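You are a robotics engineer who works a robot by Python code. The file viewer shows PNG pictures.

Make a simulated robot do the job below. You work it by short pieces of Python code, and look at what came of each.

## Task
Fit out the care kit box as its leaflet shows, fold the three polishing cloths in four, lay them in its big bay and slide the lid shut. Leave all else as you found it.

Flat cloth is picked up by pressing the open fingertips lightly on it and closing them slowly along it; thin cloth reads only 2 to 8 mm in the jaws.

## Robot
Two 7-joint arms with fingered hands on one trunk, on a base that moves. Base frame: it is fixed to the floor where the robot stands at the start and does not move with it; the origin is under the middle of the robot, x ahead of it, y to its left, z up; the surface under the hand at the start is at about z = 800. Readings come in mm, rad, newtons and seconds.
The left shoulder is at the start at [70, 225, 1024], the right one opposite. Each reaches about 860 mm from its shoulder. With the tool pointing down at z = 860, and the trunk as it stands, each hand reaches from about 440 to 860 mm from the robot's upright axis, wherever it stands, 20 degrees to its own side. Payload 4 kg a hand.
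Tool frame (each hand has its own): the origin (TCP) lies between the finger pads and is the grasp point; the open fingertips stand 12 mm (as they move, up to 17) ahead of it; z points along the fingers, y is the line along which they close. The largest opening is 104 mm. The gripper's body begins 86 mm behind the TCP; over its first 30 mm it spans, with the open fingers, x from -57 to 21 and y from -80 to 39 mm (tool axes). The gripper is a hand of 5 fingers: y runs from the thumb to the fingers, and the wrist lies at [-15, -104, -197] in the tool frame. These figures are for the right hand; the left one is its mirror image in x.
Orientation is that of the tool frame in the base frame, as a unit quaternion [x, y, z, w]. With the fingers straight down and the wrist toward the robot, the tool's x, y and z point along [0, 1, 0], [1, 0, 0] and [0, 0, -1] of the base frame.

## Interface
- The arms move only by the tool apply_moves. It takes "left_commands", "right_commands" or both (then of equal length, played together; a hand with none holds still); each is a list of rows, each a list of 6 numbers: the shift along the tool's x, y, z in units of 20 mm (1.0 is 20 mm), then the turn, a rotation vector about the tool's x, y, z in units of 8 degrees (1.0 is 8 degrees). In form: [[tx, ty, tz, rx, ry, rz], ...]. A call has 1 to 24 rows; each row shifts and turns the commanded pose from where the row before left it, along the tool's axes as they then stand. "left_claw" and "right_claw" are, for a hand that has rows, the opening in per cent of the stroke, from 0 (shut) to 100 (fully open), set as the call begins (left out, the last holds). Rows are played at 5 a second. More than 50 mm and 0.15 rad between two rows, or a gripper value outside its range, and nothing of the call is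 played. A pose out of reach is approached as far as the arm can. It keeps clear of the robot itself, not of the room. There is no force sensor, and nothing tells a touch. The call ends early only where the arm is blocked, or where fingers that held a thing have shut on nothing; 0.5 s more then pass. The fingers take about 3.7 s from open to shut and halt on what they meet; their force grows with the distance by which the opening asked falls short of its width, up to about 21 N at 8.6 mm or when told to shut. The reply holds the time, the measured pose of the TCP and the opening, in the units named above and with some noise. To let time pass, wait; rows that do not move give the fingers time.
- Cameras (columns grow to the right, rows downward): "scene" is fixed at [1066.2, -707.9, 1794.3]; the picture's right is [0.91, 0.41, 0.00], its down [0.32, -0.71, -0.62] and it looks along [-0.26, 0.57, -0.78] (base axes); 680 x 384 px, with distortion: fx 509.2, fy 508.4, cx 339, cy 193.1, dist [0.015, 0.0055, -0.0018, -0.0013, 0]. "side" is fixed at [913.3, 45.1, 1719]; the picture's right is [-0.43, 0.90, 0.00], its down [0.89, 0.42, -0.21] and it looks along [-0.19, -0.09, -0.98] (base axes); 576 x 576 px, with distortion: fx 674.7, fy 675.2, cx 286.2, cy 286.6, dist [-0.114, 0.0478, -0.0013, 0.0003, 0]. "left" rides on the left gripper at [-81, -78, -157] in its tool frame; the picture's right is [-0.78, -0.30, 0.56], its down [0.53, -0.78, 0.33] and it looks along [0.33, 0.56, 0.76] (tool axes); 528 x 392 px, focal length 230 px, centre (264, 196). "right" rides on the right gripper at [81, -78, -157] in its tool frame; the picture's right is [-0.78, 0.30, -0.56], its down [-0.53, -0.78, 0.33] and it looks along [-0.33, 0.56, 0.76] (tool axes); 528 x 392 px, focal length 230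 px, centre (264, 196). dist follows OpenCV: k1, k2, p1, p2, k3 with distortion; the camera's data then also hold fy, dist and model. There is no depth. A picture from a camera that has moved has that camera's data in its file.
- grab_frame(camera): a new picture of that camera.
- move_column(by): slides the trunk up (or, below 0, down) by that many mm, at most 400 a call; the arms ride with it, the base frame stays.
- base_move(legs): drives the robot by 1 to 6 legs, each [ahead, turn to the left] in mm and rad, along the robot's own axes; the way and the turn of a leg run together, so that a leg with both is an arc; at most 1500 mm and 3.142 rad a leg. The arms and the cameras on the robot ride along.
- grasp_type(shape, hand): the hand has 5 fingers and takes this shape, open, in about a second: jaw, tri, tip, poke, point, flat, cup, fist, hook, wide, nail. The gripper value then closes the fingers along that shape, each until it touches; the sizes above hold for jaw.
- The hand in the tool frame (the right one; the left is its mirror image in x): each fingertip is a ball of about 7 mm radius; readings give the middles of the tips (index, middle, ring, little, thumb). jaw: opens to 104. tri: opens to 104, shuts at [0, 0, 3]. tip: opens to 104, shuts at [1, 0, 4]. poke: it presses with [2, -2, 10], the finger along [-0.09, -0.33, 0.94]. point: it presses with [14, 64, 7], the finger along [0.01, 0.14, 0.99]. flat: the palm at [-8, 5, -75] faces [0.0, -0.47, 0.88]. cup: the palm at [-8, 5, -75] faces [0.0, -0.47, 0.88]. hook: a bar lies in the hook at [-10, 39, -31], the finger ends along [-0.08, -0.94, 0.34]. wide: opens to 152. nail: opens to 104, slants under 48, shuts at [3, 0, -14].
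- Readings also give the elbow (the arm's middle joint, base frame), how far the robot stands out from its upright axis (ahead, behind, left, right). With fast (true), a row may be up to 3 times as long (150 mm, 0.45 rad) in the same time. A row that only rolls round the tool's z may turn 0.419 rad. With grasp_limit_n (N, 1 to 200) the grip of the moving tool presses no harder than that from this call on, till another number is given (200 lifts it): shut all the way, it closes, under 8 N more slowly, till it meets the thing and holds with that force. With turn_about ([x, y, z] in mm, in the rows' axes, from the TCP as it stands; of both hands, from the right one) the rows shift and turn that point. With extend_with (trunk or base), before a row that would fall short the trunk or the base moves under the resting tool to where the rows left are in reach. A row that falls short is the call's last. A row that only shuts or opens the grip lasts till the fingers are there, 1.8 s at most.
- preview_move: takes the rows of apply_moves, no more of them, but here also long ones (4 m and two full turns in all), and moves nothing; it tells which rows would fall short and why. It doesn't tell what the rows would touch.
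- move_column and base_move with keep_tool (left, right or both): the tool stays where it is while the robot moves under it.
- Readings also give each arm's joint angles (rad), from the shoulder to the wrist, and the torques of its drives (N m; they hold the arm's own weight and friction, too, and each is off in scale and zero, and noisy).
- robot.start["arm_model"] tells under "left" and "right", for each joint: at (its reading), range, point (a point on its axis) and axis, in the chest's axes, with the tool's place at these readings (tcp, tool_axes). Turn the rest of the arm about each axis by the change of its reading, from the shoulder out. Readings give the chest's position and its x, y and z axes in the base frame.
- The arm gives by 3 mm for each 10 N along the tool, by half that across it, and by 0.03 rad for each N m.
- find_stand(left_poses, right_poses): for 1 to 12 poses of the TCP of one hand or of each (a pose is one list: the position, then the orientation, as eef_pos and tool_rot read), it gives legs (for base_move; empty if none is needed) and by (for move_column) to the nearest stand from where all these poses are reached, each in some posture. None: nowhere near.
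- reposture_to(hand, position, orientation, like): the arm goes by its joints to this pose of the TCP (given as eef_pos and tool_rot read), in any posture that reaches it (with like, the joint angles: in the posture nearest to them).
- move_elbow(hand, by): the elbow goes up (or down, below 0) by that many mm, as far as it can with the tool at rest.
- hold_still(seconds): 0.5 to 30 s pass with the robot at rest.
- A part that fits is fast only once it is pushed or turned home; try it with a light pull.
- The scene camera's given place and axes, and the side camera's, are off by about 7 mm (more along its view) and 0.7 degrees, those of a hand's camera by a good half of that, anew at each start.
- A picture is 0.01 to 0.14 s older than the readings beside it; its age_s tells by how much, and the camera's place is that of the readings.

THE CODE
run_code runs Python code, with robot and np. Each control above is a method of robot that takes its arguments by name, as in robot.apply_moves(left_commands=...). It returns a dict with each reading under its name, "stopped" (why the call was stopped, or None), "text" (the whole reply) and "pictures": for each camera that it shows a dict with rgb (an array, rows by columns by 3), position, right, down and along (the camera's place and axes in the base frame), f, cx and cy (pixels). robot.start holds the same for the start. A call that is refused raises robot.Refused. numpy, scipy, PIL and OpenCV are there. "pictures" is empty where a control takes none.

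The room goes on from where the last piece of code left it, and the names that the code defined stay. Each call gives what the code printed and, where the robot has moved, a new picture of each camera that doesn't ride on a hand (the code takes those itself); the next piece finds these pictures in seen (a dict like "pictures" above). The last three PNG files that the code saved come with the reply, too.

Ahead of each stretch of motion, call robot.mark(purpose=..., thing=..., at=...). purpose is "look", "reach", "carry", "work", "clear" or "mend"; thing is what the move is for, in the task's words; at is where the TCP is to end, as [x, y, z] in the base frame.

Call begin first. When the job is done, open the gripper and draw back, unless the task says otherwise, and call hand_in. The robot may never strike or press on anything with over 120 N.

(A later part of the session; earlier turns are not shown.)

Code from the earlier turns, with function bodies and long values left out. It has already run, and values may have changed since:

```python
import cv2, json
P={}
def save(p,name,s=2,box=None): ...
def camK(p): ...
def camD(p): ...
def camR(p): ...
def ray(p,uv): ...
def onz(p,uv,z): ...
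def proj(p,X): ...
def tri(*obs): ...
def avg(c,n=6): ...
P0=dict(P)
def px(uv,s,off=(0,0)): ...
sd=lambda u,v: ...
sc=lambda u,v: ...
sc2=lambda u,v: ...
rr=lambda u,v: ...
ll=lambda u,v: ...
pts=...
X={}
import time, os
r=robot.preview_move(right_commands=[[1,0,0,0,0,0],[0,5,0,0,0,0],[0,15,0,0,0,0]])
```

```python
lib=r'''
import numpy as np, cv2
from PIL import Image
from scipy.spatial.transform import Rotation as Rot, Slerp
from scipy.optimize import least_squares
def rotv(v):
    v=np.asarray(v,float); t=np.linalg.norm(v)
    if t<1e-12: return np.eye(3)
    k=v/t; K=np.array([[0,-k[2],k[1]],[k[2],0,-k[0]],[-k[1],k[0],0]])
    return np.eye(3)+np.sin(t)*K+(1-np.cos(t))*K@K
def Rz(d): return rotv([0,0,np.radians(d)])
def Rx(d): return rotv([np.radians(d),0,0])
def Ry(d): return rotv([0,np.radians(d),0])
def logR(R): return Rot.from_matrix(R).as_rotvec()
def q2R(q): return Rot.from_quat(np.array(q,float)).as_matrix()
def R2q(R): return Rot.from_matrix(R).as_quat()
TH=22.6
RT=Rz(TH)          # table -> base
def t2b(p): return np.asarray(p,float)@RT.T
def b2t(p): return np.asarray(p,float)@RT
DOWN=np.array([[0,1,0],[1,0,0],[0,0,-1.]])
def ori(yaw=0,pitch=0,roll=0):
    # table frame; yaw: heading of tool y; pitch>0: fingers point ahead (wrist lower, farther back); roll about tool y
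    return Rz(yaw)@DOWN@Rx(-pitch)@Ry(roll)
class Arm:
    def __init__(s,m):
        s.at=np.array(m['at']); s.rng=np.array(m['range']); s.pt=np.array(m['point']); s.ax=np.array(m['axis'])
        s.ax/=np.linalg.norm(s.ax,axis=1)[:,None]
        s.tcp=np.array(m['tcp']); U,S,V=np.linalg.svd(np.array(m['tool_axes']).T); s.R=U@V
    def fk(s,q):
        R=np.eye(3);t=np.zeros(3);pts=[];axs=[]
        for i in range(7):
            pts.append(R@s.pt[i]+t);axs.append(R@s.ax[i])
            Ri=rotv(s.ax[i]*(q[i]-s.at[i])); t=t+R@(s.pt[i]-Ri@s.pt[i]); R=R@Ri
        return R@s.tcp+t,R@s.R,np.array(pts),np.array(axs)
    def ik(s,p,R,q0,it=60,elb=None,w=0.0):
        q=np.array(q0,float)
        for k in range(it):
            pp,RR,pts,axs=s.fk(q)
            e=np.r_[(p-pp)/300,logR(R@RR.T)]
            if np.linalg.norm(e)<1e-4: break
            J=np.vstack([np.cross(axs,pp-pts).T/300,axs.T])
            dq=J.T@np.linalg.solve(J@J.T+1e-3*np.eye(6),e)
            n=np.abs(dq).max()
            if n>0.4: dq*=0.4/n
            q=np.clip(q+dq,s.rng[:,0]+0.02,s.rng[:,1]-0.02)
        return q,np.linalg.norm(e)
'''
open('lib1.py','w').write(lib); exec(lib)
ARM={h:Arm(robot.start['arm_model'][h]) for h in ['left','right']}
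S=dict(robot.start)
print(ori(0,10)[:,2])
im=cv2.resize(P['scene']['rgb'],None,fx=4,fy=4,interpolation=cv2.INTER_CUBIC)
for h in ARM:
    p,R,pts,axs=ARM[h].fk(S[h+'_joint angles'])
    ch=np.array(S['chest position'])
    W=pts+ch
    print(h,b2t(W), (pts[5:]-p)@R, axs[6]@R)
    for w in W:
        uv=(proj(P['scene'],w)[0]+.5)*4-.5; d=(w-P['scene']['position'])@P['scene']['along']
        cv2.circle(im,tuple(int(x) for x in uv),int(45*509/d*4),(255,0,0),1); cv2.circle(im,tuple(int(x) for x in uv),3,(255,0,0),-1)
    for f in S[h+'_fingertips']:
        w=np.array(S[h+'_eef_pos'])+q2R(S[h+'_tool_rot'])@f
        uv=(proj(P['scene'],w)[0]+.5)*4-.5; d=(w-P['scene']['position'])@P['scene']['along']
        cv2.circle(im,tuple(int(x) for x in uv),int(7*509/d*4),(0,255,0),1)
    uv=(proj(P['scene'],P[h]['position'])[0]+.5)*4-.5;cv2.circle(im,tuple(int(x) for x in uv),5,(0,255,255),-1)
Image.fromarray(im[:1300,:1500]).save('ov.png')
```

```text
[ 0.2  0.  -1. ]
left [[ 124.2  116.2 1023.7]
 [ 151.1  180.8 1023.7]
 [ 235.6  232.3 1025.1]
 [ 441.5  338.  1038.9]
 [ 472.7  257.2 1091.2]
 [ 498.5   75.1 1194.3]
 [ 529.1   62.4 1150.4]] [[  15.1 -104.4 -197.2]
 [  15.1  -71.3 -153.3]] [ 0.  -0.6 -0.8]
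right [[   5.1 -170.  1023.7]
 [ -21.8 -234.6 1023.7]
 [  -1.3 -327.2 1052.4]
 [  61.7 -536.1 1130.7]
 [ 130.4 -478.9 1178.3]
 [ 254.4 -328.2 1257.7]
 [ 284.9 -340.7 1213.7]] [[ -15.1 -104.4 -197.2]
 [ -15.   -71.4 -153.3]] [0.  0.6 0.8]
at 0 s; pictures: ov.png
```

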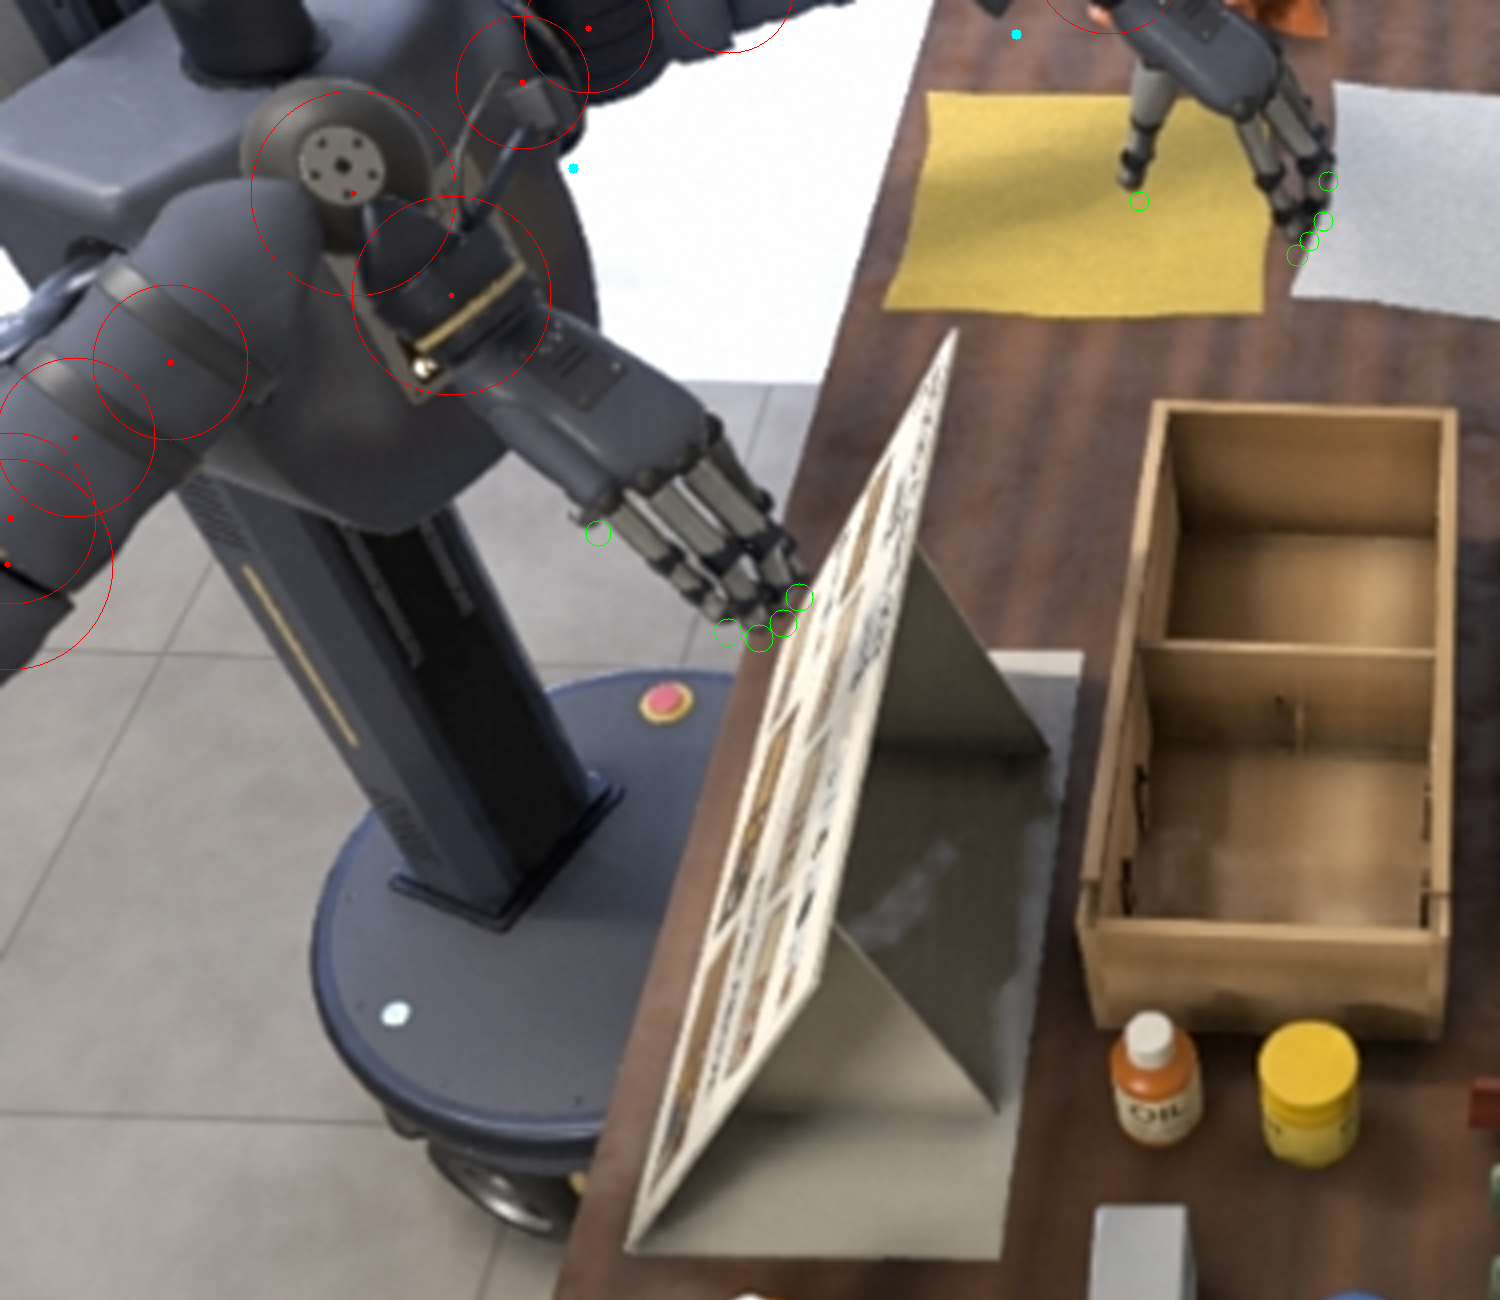

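```python
lib2=r'''
LEAF=dict(a0=308,z0=803,a1=470,z1=1068,b0=-606,b1=-188)
def d_leaf(Pn):
    Pn=np.atleast_2d(Pn); o=np.array([LEAF['a0'],LEAF['z0']]); e=np.array([LEAF['a1'],LEAF['z1']])-o
    az=Pn[:,[0,2]]-o; t=np.clip(az@e/(e@e),0,1); d2=((az-t[:,None]*e)**2).sum(1)
    db=np.maximum(0,np.maximum(LEAF['b0']-Pn[:,1],Pn[:,1]-LEAF['b1']))
    return np.sqrt(d2+db**2)
def seg(a,b,n): return np.linspace(a,b,n)
def spheres(h,p,R,pts):
    sx=1 if h=='right' else -1
    C=[seg(pts[1],pts[3],8),seg(pts[3],pts[3]+(pts[5]-pts[3])*0.85,10),pts[5][None],pts[6][None],(p+R@[81*sx,-78,-157])[None],(p+R@[-17*sx,-30,-105])[None],(p+R@[0,-55,-50])[None]]
    r=np.r_[[58]*8,[57]*10,47,42,28,45,18]
    return np.vstack(C),r
def swivel(pts):
    s,e,w=pts[1],pts[3],pts[5]; n=(w-s)/np.linalg.norm(w-s)
    d=np.array([0,0,-1.]); d=d-n*(d@n); d/=np.linalg.norm(d); o=np.cross(n,d)
    v=e-s; return np.degrees(np.arctan2(v@o,v@d))
def family(h,p,R,q0,step=0.12,n=25):
    A=ARM[h]; q,e=A.ik(p,R,q0)
    if e>2e-3: return []
    out=[q]
    for sg in (1,-1):
        qq=q.copy(); prev=None
        for k in range(n):
            pp,RR,pts,axs=A.fk(qq); J=np.vstack([np.cross(axs,pp-pts).T/300,axs.T]); nv=np.linalg.svd(J)[2][-1]
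            if prev is None: nv=nv*sg*np.sign(nv[2]+1e-9)
            elif nv@prev<0: nv=-nv
            prev=nv; q2=qq+nv*step*2
            if (q2<A.rng[:,0]+0.02).any() or (q2>A.rng[:,1]-0.02).any(): break
            qq,e=A.ik(p,R,q2,it=6)
            if e>2e-3: break
            out.append(qq)
    return out
def evalpose(h,stand,p,R):
    # stand=(a,b,heading deg,chest z) in table frame
    Rc=Rz(stand[2]); c=np.array([stand[0],stand[1],stand[3]])
    A=ARM[h]; pl=Rc.T@(np.array(p,float)-c); Rl=Rc.T@R
    w=pl+Rl@[-15*(1 if h=='right' else -1),-104.4,-197.2]; dist=np.linalg.norm(w-A.pt[1])
    if dist>636: return dist,[]
    res=[]
    for q in family(h,pl,Rl,A.at):
        pp,RR,pts,axs=A.fk(q); W=pts@Rc.T+c
        C,r=spheres(h,np.array(p,float),R,W)
        res.append((swivel(pts)*(1 if h=='left' else -1),(d_leaf(C)-r).min(),W[3,2],q))
    res.sort(key=lambda x:x[0])
    return dist,res
'''
open('lib2.py','w').write(lib2); exec(lib2)
for h in ARM: print(h,swivel(ARM[h].pt),np.linalg.norm(ARM[h].pt[5]-ARM[h].pt[1]))
poses={'redpick':([845,-525,855],ori(90)),'g2pick':([850,-624,855],ori(90)),'redplace':([647,-356,855],ori(0)),'g1place':([640,-325,855],ori(90)),'dye':([930,-700,885],ori(20,10)),'oil2':([417,-678,885],ori(90)),'near1':([604,-294,880],ori(45)),'near3':([604,-418,880],ori(45))}
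t0=time.time()
for st in [(0,-400,45,1200),(0,-500,60,1250),(120,-400,30,1250),(120,-450,45,1300),(150,-350,0,1250)]:
    print(st)
    for k,(p,R) in poses.items():
        d,res=evalpose('right',st,p,R)
        print('  ',k,int(d),' '.join('%d:%d'%(x[0],x[1]) for x in res[::2]))
print(time.time()-t0)
```

```text
left 70.1319416168324 401.04227956663124
right -84.10059932586387 374.11924569580754
(0, -400, 45, 1200)
   redpick 678 
   g2pick 707 
   redplace 390 -32:-53 -12:-53 6:-55 25:-56 45:-53 63:-44 77:-43 87:-17 94:-1 100:5 106:9 114:12
   g1place 477 -15:-50 2:-56 21:-49 41:-44 61:-22 77:-17 88:4 95:21 101:36 107:49 113:63
   dye 663 
   oil2 371 
   near1 377 -33:-53 -15:-54 3:-54 22:-55 42:-54 61:-47 76:-38 86:-9 92:4 97:6 103:6 109:6
   near3 354 94:-14 101:-4 105:0 108:3 112:5 116:6 122:6 131:6 138:6 145:6 152:6 160:6
(0, -500, 60, 1250)
   redpick 665 
   g2pick 688 
   redplace 412 -46:-49 -28:-53 -8:-56 11:-53 31:-54 51:-46 70:-33 85:3 94:12 100:14 105:16 111:17 117:18
   g1place 484 -66:-48 -48:-52 -31:-48 -12:-55 6:-55 26:-52 47:-25 68:-6 86:32 98:57 104:71 108:77 112:77 116:77 120:77
   dye 641 
   oil2 349 
   near1 395 -47:-54 -28:-50 -9:-50 10:-55 30:-56 51:-48 70:-25 85:6 94:6 99:6 103:6 107:6 112:6
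   near3 359 101:6 110:6 115:6 119:6 123:6 128:6 134:6 143:6 153:6 165:6
(120, -400, 30, 1250)
   redpick 604 -125:99 -105:78 -85:52 -65:26 -45:4 -26:-11 -7:-19 12:-18 32:-6 51:16 68:38 83:58 98:75 111:90 125:101
   g2pick 628 -120:82 -99:68 -79:51 -58:36 -38:23 -18:14 1:11 21:17 40:30 59:44 76:58 92:70 108:80 123:89
   redplace 370 -22:-50 -3:-55 16:-56 34:-29 51:-7 66:0 79:19 91:22 104:26 119:27
   g1place 432 -33:-52 -16:-51 2:-57 21:-40 40:-15 58:8 73:31 85:57 96:77 107:77 119:77 129:77
   dye 582 -113:97 -91:65 -68:28 -46:-5 -23:-28 -1:-27 21:5 43:41 64:72 81:94 94:106 103:114 111:120 118:125 125:129
   oil2 311 105:57 123:57 137:57 147:57
   near1 352 -17:-51 1:-54 21:-53 39:-21 56:-5 70:6 83:6 94:6 107:6 121:6
   near3 307 -17:-54 1:-52 20:-53 40:-45 59:-32 75:-12 86:3 93:6 98:6 103:6 109:6 117:6
(120, -450, 45, 1300)
   redpick 590 -81:84 -61:54 -41:28 -22:8 -1:-1 18:0 39:26 59:57 77:85 92:107 104:122 114:132 123:141
   g2pick 614 -97:109 -76:86 -55:63 -35:45 -14:32 6:27 26:40 47:60 67:82 85:102 101:118 113:127 124:134
   redplace 378 -19:-53 0:-51 19:-56 38:-31 56:-2 70:19 82:24 93:27 104:27 116:27
   g1place 430 -37:-50 -20:-50 -1:-52 18:-50 38:-8 57:25 74:63 87:77 96:77 105:77 113:77 121:77 127:77 130:77
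   dye 570 27:24 50:68 74:107 95:135 110:150 118:158 123:162 127:164 130:166 133:167 135:168 137:169 139:170 142:171
   oil2 328 138:57 150:57 157:57
   near1 357 -22:-48 -2:-52 17:-56 36:-36 54:-5 69:6 81:6 91:6 101:6 112:6 125:6
   near3 313 -12:-50 7:-50 26:-54 46:-49 65:-19 83:6 96:6 103:6 108:6 111:6 114:6 118:6 124:6
(150, -350, 0, 1250)
   redpick 672 
   g2pick 692 
   redplace 430 -18:-48 1:-52 21:-53 40:-53 58:-40 75:-19 93:11 112:16 131:18
   g1place 499 -17:-51 1:-49 20:-50 39:-36 58:-16 75:9 92:46 108:77 120:77 129:77
   dye 643 
   oil2 340 106:57 110:57 113:57 116:57 119:57 122:57 128:57 138:57 147:57
   near1 414 -11:-52 8:-53 28:-54 46:-50 64:-36 82:6 99:6 116:6 132:6
   near3 371 -15:-55 3:-50 22:-56 41:-52 58:-44 72:-28 86:-8 99:6 112:6 125:6
0.5594041347503662
at 0 s; pictures: none, as the robot has not moved
```

```python
def rectify(p,o,ex,ey,W,H,s=2):
    gx,gy=np.meshgrid(np.arange(int(W*s))/s,np.arange(int(H*s))/s)
    Pw=np.array(o)[None]+gx.reshape(-1,1)*np.array(ex)[None]+gy.reshape(-1,1)*np.array(ey)[None]
    Xc=(Pw-np.array(p['position']))@camR(p).T
    x=Xc[:,0]/Xc[:,2];y=Xc[:,1]/Xc[:,2];k1,k2,p1,p2,k3=camD(p);r2=x*x+y*y;f=1+k1*r2+k2*r2*r2
    xd=x*f+2*p1*x*y+p2*(r2+2*x*x);yd=y*f+p1*(r2+2*y*y)+2*p2*x*y
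    K=camK(p);u=K[0,0]*xd+K[0,2];v=K[1,1]*yd+K[1,2];u[Xc[:,2]<=0]=-100
    return cv2.remap(p['rgb'],u.reshape(gx.shape).astype(np.float32),v.reshape(gx.shape).astype(np.float32),cv2.INTER_CUBIC)
# leaflet in scene, by its own corners
src=np.float32([px((496,62),5,(140,70)),px((325,880),5,(140,70)),px((83,1212),5,(140,70)),px((262,490),5,(140,70))])
H=cv2.getPerspectiveTransform(np.float32([[0,0],[1245,0],[1245,930],[0,930]]),src)
Image.fromarray(cv2.warpPerspective(P['scene']['rgb'],H,(1245,930),flags=cv2.INTER_CUBIC|cv2.WARP_INVERSE_MAP)).save('lf.png')
lc=t2b([[470,-190,1068],[470,-606,1068],[308,-606,803],[308,-190,803],[308,-400,803],[291,-300,300],[291,-600,300]])
for turn,dz in [(0,0),(-15,0),(-25,0),(-35,0),(-25,120),(-52,0),(-52,230)]:
    p=dict(P['right']);R=Rz(turn)
    for k in ['position','right','down','along']: p[k]=R@p[k]
    p['position']=p['position']+[0,0,dz]
    print(turn,dz,b2t(p['position']),proj(p,lc).round().tolist())
```

```text
0 0 [ 316.1 -250.  1217.6] [[42.0, 28.0], [398.0, 182.0], [294.0, 295.0], [35.0, 305.0], [202.0, 299.0], [113.0, 305.0], [206.0, 301.0]]
-15 0 [ 240.6 -323.3 1217.6] [[-374.0, -221.0], [323.0, 74.0], [254.0, 224.0], [-59.0, 270.0], [151.0, 239.0], [85.0, 282.0], [185.0, 260.0]]
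-25 0 [ 180.8 -360.1 1217.6] [[-1430.0, -763.0], [258.0, -5.0], [219.0, 181.0], [-151.0, 255.0], [104.0, 204.0], [61.0, 270.0], [165.0, 237.0]]
-35 0 [ 115.6 -386.1 1217.6] [[12681.0, 6102.0], [165.0, -101.0], [174.0, 141.0], [-284.0, 248.0], [42.0, 172.0], [31.0, 262.0], [139.0, 216.0]]
-25 120 [ 180.8 -360.1 1337.6] [[-393.0, -43.0], [220.0, 64.0], [200.0, 200.0], [-80.0, 267.0], [102.0, 223.0], [65.0, 273.0], [158.0, 243.0]]
-52 0 [  -2.4 -403.  1217.6] [[1412.0, 565.0], [-170.0, -404.0], [64.0, 72.0], [-707.0, 273.0], [-125.0, 121.0], [-35.0, 258.0], [82.0, 188.0]]
-52 230 [  -2.4 -403.  1447.6] [[-1701.0, -70.0], [-31.0, -37.0], [74.0, 142.0], [-244.0, 287.0], [-36.0, 192.0], [-5.0, 267.0], [85.0, 208.0]]
at 0 s; pictures: lf.png
```

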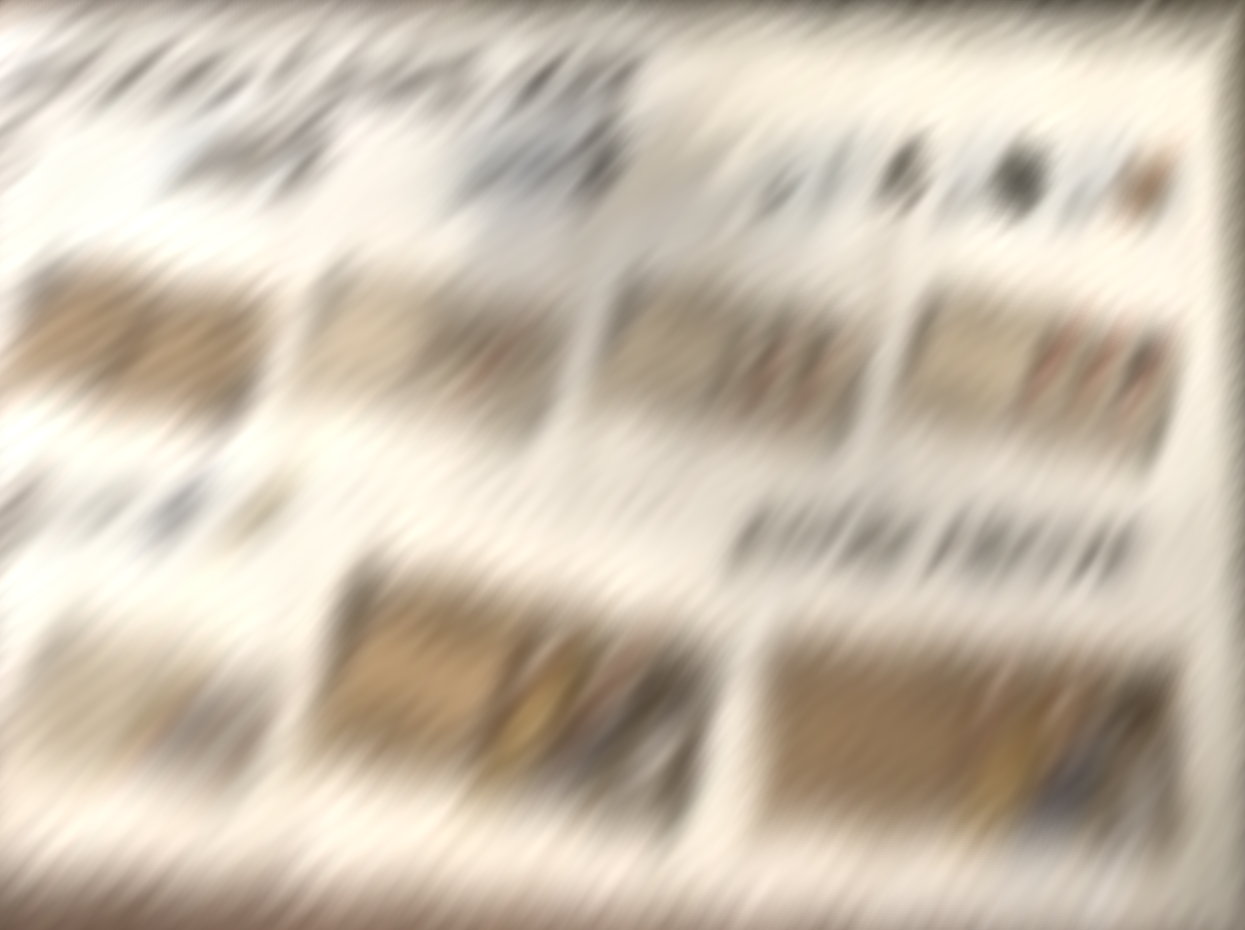

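```python
LOG=[]; VIEWS={'0_'+c:P0[c] for c in P0}; STATES={'0':dict(robot.start)}
def upd(r,show=True):
    global S
    S=dict(S); S.update({k:v for k,v in r.items() if k!='pictures'})
    if r.get('stopped'): print('STOPPED:',r['stopped'])
    for k in r:
        if 'short' in k: print(k,r[k])
    if show: status()
    return r
def pose(h):
    return b2t(S[h+'_eef_pos']),RT.T@q2R(S[h+'_tool_rot'])
def ypr(R):
    M=R@DOWN.T  # Rz(yaw) * ...
    y=R[:,1]; yaw=np.degrees(np.arctan2(y[1],y[0])); pit=np.degrees(np.arcsin(y[2]))
    Rr=ori(yaw,pit).T@R; return np.array([yaw,pit,np.degrees(np.arctan2(Rr[0,2],Rr[0,0]))])
def stand():
    x,y,hd=S['robot x, y, heading']; c=b2t(S['chest position']); ax=np.array(S['chest axes'])
    return np.array([c[0],c[1],np.degrees(np.arctan2(ax[0][1],ax[0][0]))-TH,c[2]])
def status():
    print('t',S['t'],'stand',stand())
    for h in ['left','right']:
        p,R=pose(h); print(' ',h,p,ypr(R),'w',S[h+'_grip_width'],S[h+'_shape'],'elb',b2t(S[h+'_elbow']),'q',np.round(S[h+'_joint angles'],2).tolist())
def snap(tag,cams=('scene','side','left','right'),n=6):
    STATES[tag]=dict(S)
    for c in cams: P[c]=avg(c,n); VIEWS[tag+'_'+c]=P[c]
robot.mark(purpose='look',thing='leaflet',at=(Rz(-25)@np.array(S['right_eef_pos'])).tolist())
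r=upd(robot.move_column(by=270,keep_tool='right'))
snap('1')
save(P['left'],'left.png',2)
```

```text
t 4.4 stand [   0.2   -0.2  -22.6 1290.6]
  left [ 589.4   21.4 1266.2] [-22.6   0.    0. ] w 103.7 jaw elb [ 441.9  338.2 1307. ] q [1.6, 0.94, -1.04, 1.91, 1.25, -1.7, 0.86]
  right [ 356.9 -354.8 1059.7] [-22.6   0.    0.2] w 103.7 jaw elb [  47.2 -558.  1284. ] q [1.55, 1.03, -1.67, 2.32, 0.84, -1.34, 1.4]
at 4 s; pictures: scene, side, left.png
```

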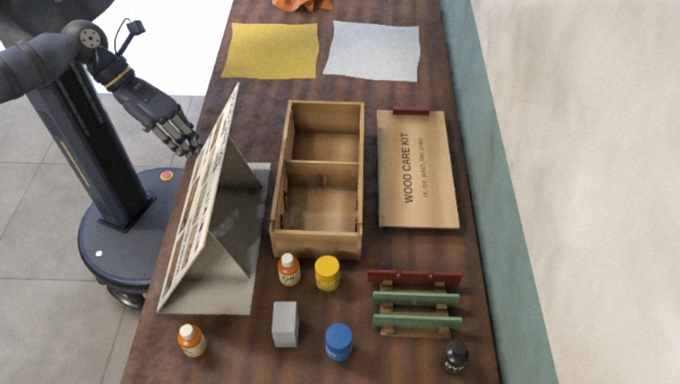

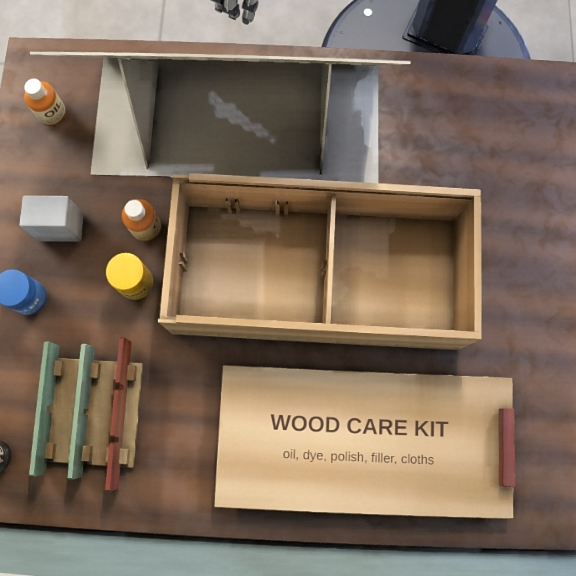

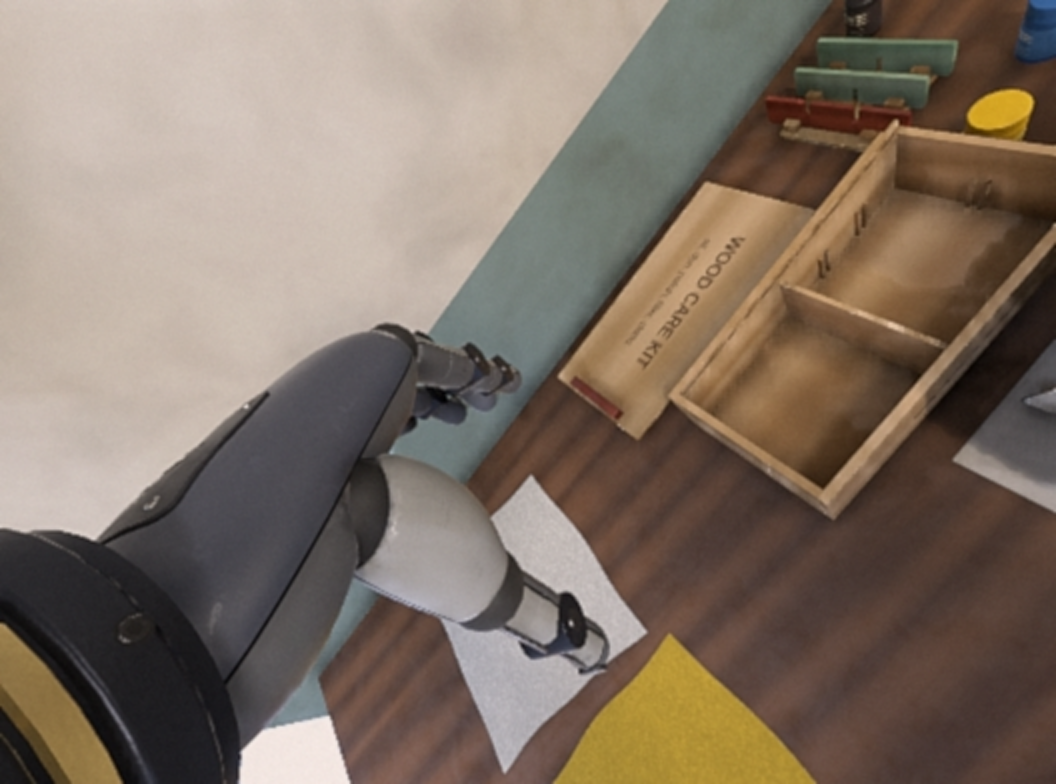

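```python
r=upd(robot.base_move(legs=[[0,np.radians(-22)]]))
snap('2')
save(P['right'],'right.png',2.5)
save(P['left'],'left.png',2.5)
o=t2b([470,-188,1068]); ey=t2b([-162,0,-265]); ey/=np.linalg.norm(ey); ex=t2b([0,-1,0])
Image.fromarray(rectify(P['right'],o-ex*10-ey*10,ex,ey,440,330,3)).save('lf.png')
```

```text
t 6.2 stand [   1.1    0.7  -45.1 1290.6]
  left [ 553.8 -204.5 1266.5] [-45.   -0.1  -0.1] w 103.7 jaw elb [ 537.4  143.5 1308. ] q [1.6, 0.94, -1.04, 1.91, 1.25, -1.7, 0.86]
  right [ 195.  -462.9 1060.9] [-45.   0.   0.] w 103.7 jaw elb [-170.1 -533.6 1284. ] q [1.55, 1.03, -1.67, 2.32, 0.84, -1.34, 1.4]
at 6 s; pictures: scene, side, right.png, left.png, lf.png
```

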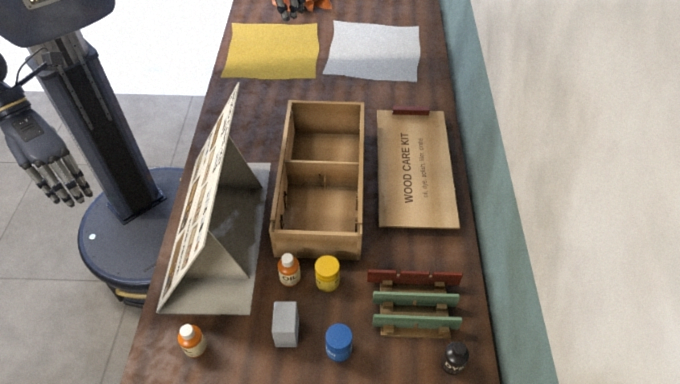

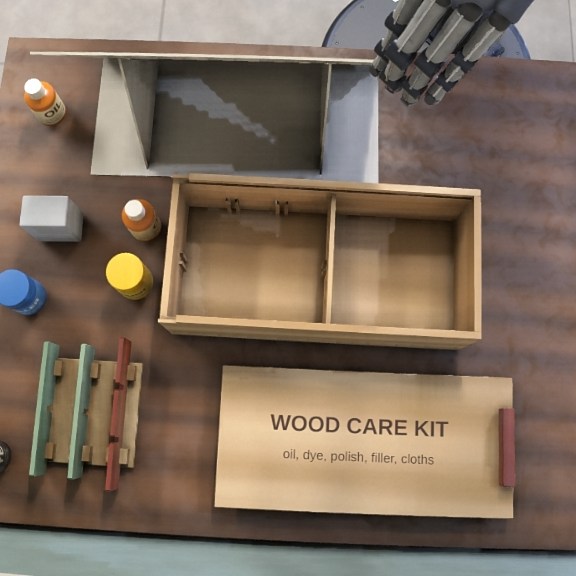

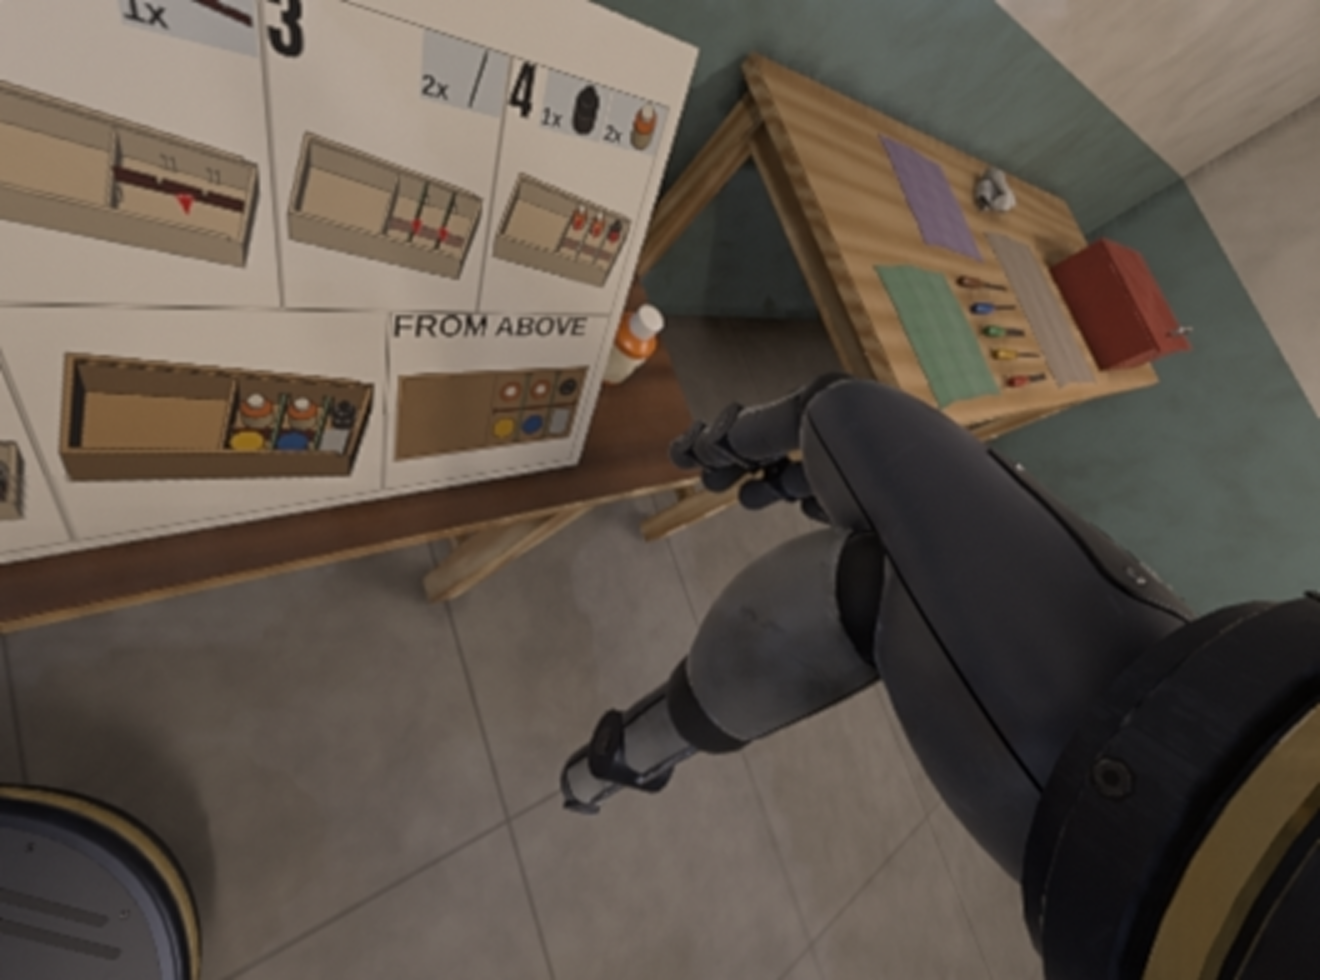

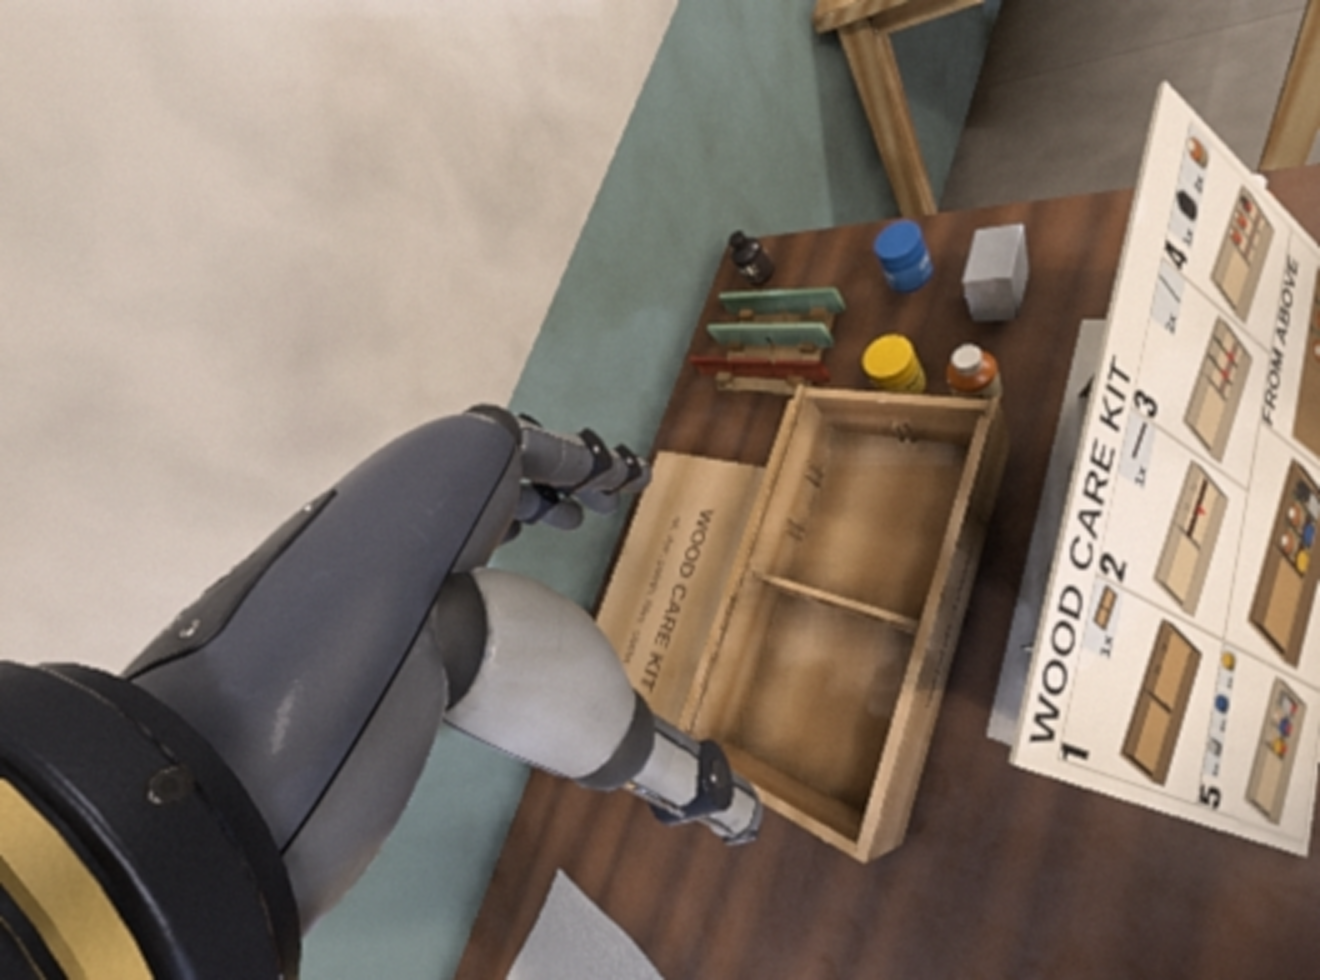

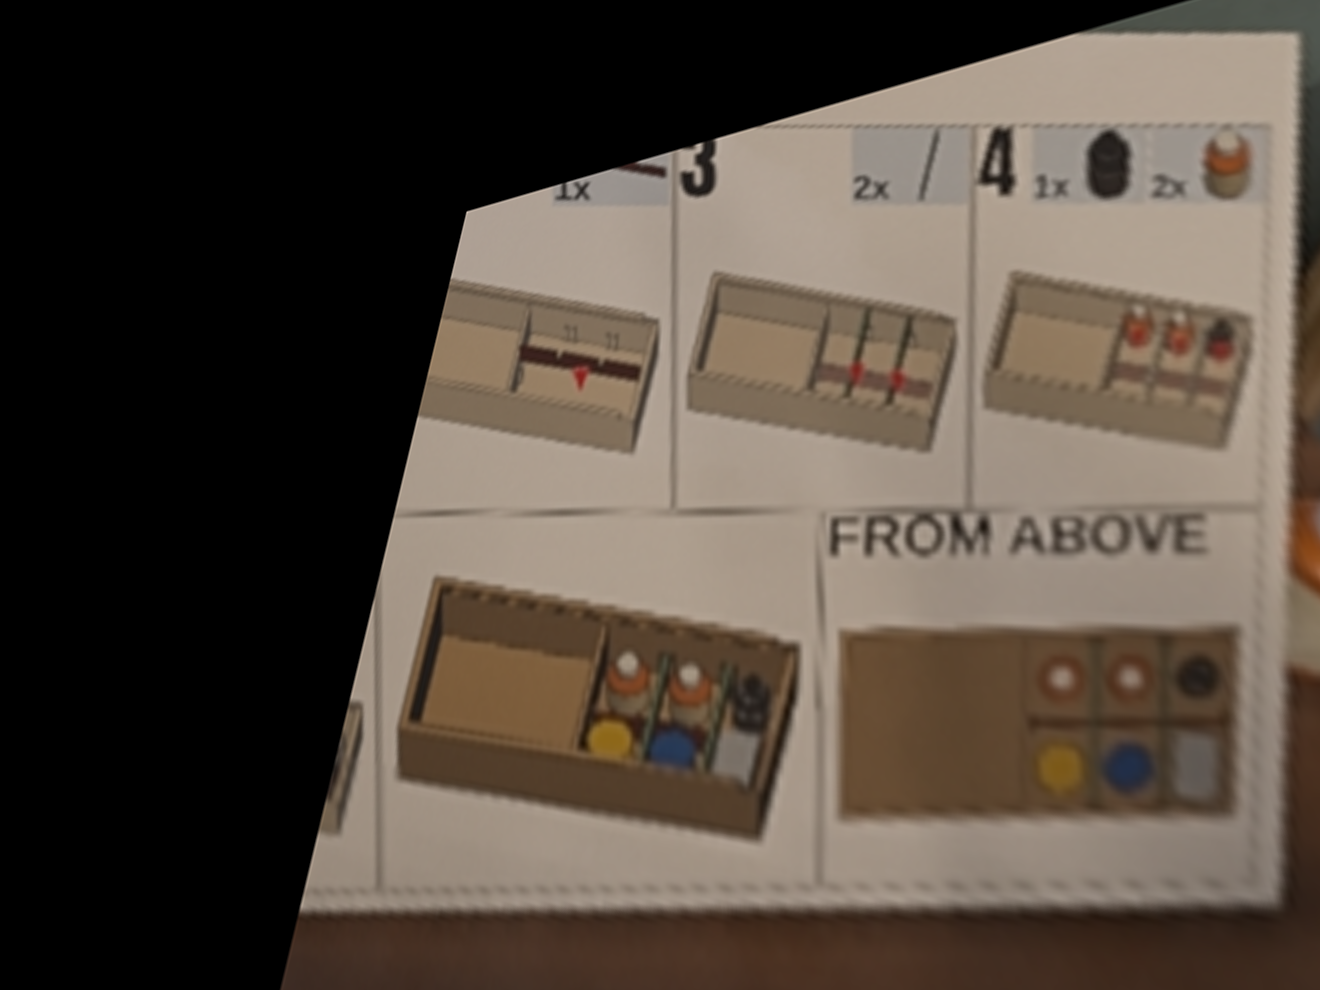

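```python
lib3=r'''
CAL={c:np.zeros(6) for c in ['scene','side','left','right']}
def cam(v,cal=None):
    # corrected camera in TABLE frame; correction lives in the camera's own axes
    p=VIEWS[v] if isinstance(v,str) else v; name=v.split('_')[-1] if isinstance(v,str) else p['name']
    c=(cal or CAL)[name]
    if '_R' not in p: p['_R']=camR(p)@RT; p['_o']=b2t(p['position'])
    R=rotv(c[3:]*1e-3)@p['_R']; o=p['_o']+p['_R'].T@c[:3]
    return dict(R=R,o=o,K=camK(p),D=camD(p),rgb=p['rgb'])
def pj(C,X):
    Xc=(np.atleast_2d(np.asarray(X,float))-C['o'])@C['R'].T
    z=np.where(Xc[:,2]>1,Xc[:,2],1); x=Xc[:,0]/z;y=Xc[:,1]/z;k1,k2,p1,p2,k3=C['D'];r2=x*x+y*y;f=1+k1*r2+k2*r2*r2
    xd=x*f+2*p1*x*y+p2*(r2+2*x*x);yd=y*f+p1*(r2+2*y*y)+2*p2*x*y
    K=C['K'];return np.c_[K[0,0]*xd+K[0,2],K[1,1]*yd+K[1,2]]
def ry(C,uv):
    x=cv2.undistortPoints(np.array([[uv]],float),C['K'],C['D'])[0,0]
    d=C['R'].T@np.array([x[0],x[1],1.]); return C['o'],d/np.linalg.norm(d)
def atz(v,uv,z):
    o,d=ry(cam(v),uv); return o+d*(z-o[2])/d[2]
def tr(*obs):
    A=np.zeros((3,3));b=np.zeros(3);rs=[]
    for v,uv in obs:
        o,d=ry(cam(v),uv);M=np.eye(3)-np.outer(d,d);A+=M;b+=M@o;rs.append((o,M))
    X=np.linalg.solve(A,b)
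    return X,[round(float(np.linalg.norm(M@(X-o))),1) for o,M in rs]
def ortho(v,a0,a1,b0,b1,z,s=2):
    # top view on plane z: up = +a, left = +b ; pixel (i,j) -> a=a1-j/s, b=b1-i/s
    gb,ga=np.meshgrid(b1-np.arange(int((b1-b0)*s))/s,a1-np.arange(int((a1-a0)*s))/s)
    C=cam(v); Pw=np.c_[ga.ravel(),gb.ravel(),np.full(ga.size,z)]; uv=pj(C,Pw)
    uv[((Pw-C['o'])@C['R'][2])<1]=-100
    return cv2.remap(C['rgb'],uv[:,0].reshape(ga.shape).astype(np.float32),uv[:,1].reshape(ga.shape).astype(np.float32),cv2.INTER_CUBIC)
def grid(im,a0,a1,b0,b1,s,step=50):
    im=im.copy()
    for a in np.arange(np.ceil(a0/step)*step,a1,step):
        for b in np.arange(np.ceil(b0/step)*step,b1,step):
            cv2.drawMarker(im,(int(round((b1-b)*s)),int(round((a1-a)*s))),(255,0,255),cv2.MARKER_CROSS,7,1)
        cv2.putText(im,'%d'%a,(2,int((a1-a)*s)-3),0,0.45,(0,255,255),1,cv2.LINE_AA)
    for b in np.arange(np.ceil(b0/step)*step,b1,step): cv2.putText(im,'%d'%b,(int((b1-b)*s)-14,12),0,0.45,(0,255,255),1,cv2.LINE_AA)
    return im
def top(v,a0,a1,b0,b1,z,s=2,step=50): return grid(ortho(v,a0,a1,b0,b1,z,s),a0,a1,b0,b1,s,step)
def tips(st,h):
    return b2t(np.array(st[h+'_eef_pos'])+np.array(st[h+'_fingertips'])@q2R(st[h+'_tool_rot']).T)
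def png(im,name): Image.fromarray(np.asarray(im).astype(np.uint8)).save(name)
'''
open('lib3.py','w').write(lib3); exec(lib3)
A=lambda u,v:('0_side',px((u,v),2.5)); B=lambda u,v:('0_scene',px((u,v),5,(140,70))); B2=lambda u,v:('0_scene',px((u,v),2.5)); B3=lambda u,v:('0_scene',px((u,v),5,(190,0)))
R0=lambda u,v:('0_right',px((u,v),4,(30,20))); R2=lambda u,v:('2_right',px((u,v),2.5))
L0=lambda u,v:('0_left',px((u,v),2)); L1=lambda u,v:('1_left',px((u,v),2)); L2=lambda u,v:('2_left',px((u,v),2.5))
OBS={
'boxNL':[A(1201,475),B(742,151),L0(790,418),L1(827,501),L2(865,861)],
'boxFL':[A(1203,846),B(1120,160),L0(553,277),L1(670,396)],
'boxNLb':[L0(810,466),L1(835,517),L2(907,838)],
'boxFRb':[A(434,835),B(1103,948)],
'boxFR':[A(395,803),L1(895,122),L2(798,384),R0(941,270)],
'railN':[A(473,433),B(652,748)],
'railF':[A(440,807),B(1113,768)],
'leafTL':[A(1026,156),B(496,62),R0(60,50),L2(1012,764)],
'leafTR':[A(75,133),B(325,880),L2(1165,81),R2(698,47)],
'leafBL':[R0(38,1103),L2(1307,856)],
'leafBR':[R2(577,465),B(83,1212)],
'baseFR':[A(228,436),B(551,1224),L2(1082,320)],
'baseFL':[B(655,464),L0(1016,355),L1(954,459),L2(989,737)],
'lidNL':[A(1281,945),B2(942,276),L0(529,368),L1(637,438)],
'lidFL':[A(1283,1295),B2(1109,278),L0(443,298),L1(558,376)],
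'lidNR':[A(558,913),B2(948,566)],
'lidFR':[A(537,1267),B2(1149,570),L0(643,20),L1(706,182),L2(658,452),R0(775,48)],
'oil1':[A(336,521),B(737,937),L2(966,355)],
'oil2':[A(84,217),B(232,1298),R2(651,317)],
'yellow':[A(311,678),B(936,979),L1(1000,108),L2(890,355)],
'blue':[A(27,719),B(995,1330),L2(898,240)],
'wFR':[B3(1135,409),L1(531,476),L2(560,870),L0(410,432)],
'wNR':[B3(663,370),L1(647,633)],
'wNL':[B3(717,101),L1(505,772)],
'yFR':[B3(629,392),L1(668,634),L0(556,657)],
'greyNL':[A(169,490),B(671,1157),L2(1008,291)],
'greyFR':[A(50,565),B(777,1313),L2(979,230)],
'tabNR':[A(22,95),('0_right',px((684,603),2))],
}
def BA(OBS,known=[],verbose=True):
    names=list(OBS); X0=np.array([tr(*OBS[k])[0] for k in names]); cs=list(CAL)
    sig=np.array([[4,4,7,7,7,7],[4,4,7,7,7,7],[2.5,2.5,3.5,4,4,4],[2.5,2.5,3.5,4,4,4]],float)
    def f(x):
        cal={c:x[6*i:6*i+6] for i,c in enumerate(cs)}; Xs=x[24:].reshape(-1,3); Cc={}; r=[]
        def g(v):
            if v not in Cc: Cc[v]=cam(v,cal)
            return Cc[v]
        for k,Xk in zip(names,Xs):
            for v,uv in OBS[k]: r.append((pj(g(v),Xk)[0]-uv)/0.6)
        for v,uv,Xk,sg in known: r.append((pj(g(v),Xk)[0]-uv)/sg)
        return np.r_[np.concatenate(r),(x[:24].reshape(4,6)/sig).ravel()]
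    x0=np.r_[np.concatenate([CAL[c] for c in cs]),X0.ravel()]
    s=least_squares(f,x0,loss='soft_l1',f_scale=1.5)
    for i,c in enumerate(cs): CAL[c]=s.x[6*i:6*i+6]
    cov=np.linalg.inv(s.jac.T@s.jac); sd_=np.sqrt(np.diag(cov))
    r=s.fun*0.6;i=0;Xo={}
    for j,k in enumerate(names):
        n=len(OBS[k]); Xo[k]=s.x[24+3*j:27+3*j]
        if verbose: print(k,Xo[k],sd_[24+3*j:27+3*j],np.linalg.norm(r[i:i+2*n].reshape(-1,2),axis=1))
        i+=2*n
    print(CAL); return Xo
XB=BA(OBS)
print('leg',atz('2_right',px((435,600),2.5),0),atz('2_right',px((425,580),2.5),0),atz('2_right',px((448,597),2.5),0),'leg2',atz('2_right',px((647,540),2.5),0))
```

```text
boxNL [554.2 -71.1 911.7] [1.7 1.5 2.9] [0.4 0.5 0.6 0.8 0.6]
boxFL [745.7 -72.8 912.3] [2.3 1.8 2.7] [0.4 0.5 0.7 0.4]
boxNLb [556.1 -73.1 787.6] [2.1 1.7 6.1] [0.9 0.5 1.4]
boxFRb [ 743.7 -467.6  797.8] [2.5 2.4 3.5] [0.1 0.2]
boxFR [ 742.5 -469.9  902.5] [2.3 2.3 2.9] [0.4 0.8 1.2 0.4]
railN [ 550.4 -445.   911.7] [2.  2.1 3.2] [0.1 0.1]
railF [ 743.9 -446.5  909. ] [2.3 2.2 3.1] [0.1 0.1]
leafTL [ 468.6 -188.5 1064.1] [1.5 1.5 2.5] [0.4 0.3 0.1 0.5]
leafTR [ 473.9 -609.4 1063.4] [1.8 2.2 2.3] [0.2 1.  0.4 0.2]
leafBL [ 317.8 -190.2  807.9] [2.1 1.8 9. ] [0.1 0.1]
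leafBR [ 321.9 -611.2  801.9] [2.1 2.5 3.4] [0.1 0.1]
baseFR [ 515.7 -608.8  799.8] [2.2 2.5 3.3] [0.3 0.2 0.4]
baseFL [ 509.9 -188.   801.7] [1.7 1.7 3.2] [0.3 0.4 0.7 0.9]
lidNL [785.9  -5.1 826.5] [2.5 2.  3.2] [0.1 0.6 0.8 0.7]
lidFL [968.3  -4.7 826.9] [3.  2.4 3.2] [0.2 0.3 0.8 0.5]
lidNR [ 785.5 -393.5  823.2] [2.5 2.3 3.5] [0.  0.1]
lidFR [ 969.1 -392.9  826.3] [2.9 2.5 2.8] [0.1 0.3 0.5 0.4 0.7 0.2]
oil1 [ 591.5 -518.5  883.4] [2.1 2.3 3. ] [0.3 0.4 0.4]
oil2 [ 418.6 -679.8  881.1] [2.1 2.6 2.9] [0.5 0.6 0.3]
yellow [ 672.9 -527.1  867.9] [2.3 2.4 2.9] [0.2 0.1 0.3 0.9]
blue [ 702.3 -677.3  866.8] [2.5 2.8 2.9] [0.2 0.1 0.3]
wFR [908.5 152.  797.5] [3.4 2.7 3.9] [0.5 0.1 0.3 1. ]
wNR [624.8 179.9 797.7] [2.4 3.  4.8] [0. 0.]
wNL [647.3 454.6 803.8] [2.9 5.5 6.3] [0.1 0.1]
yFR [605.7 161.5 795.8] [2.3 2.6 4.5] [0.2 0.4 0.2]
greyNL [ 574.6 -612.8  872.1] [2.2 2.5 3.2] [0.6 0.8 5.6]
greyFR [ 618.6 -674.7  870.2] [2.3 2.7 3. ] [0.1 0.7 0.7]
tabNR [ 289.6 -771.   792.6] [2.7 3.6 4.6] [0.3 0.5]
{'scene': array([-0.3,  1.8,  6.9,  6.1, -3.2,  1.6]), 'side': array([ 1.8, -0.1, -5.8,  3.4, -2.2,  2.2]), 'left': array([-1.6, -2.5,  0.1, -6.4,  1.8, -4.3]), 'right': array([-2.7, -0.3, -0. ,  1.6,  0.6,  4.9])}
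leg [ 327.6 -696.5    0. ] [ 372.3 -688.5    0. ] [ 326.1 -722.7    0. ] leg2 [  325.9 -1250.5     0. ]
at 6 s; pictures: none, as the robot has not moved
```

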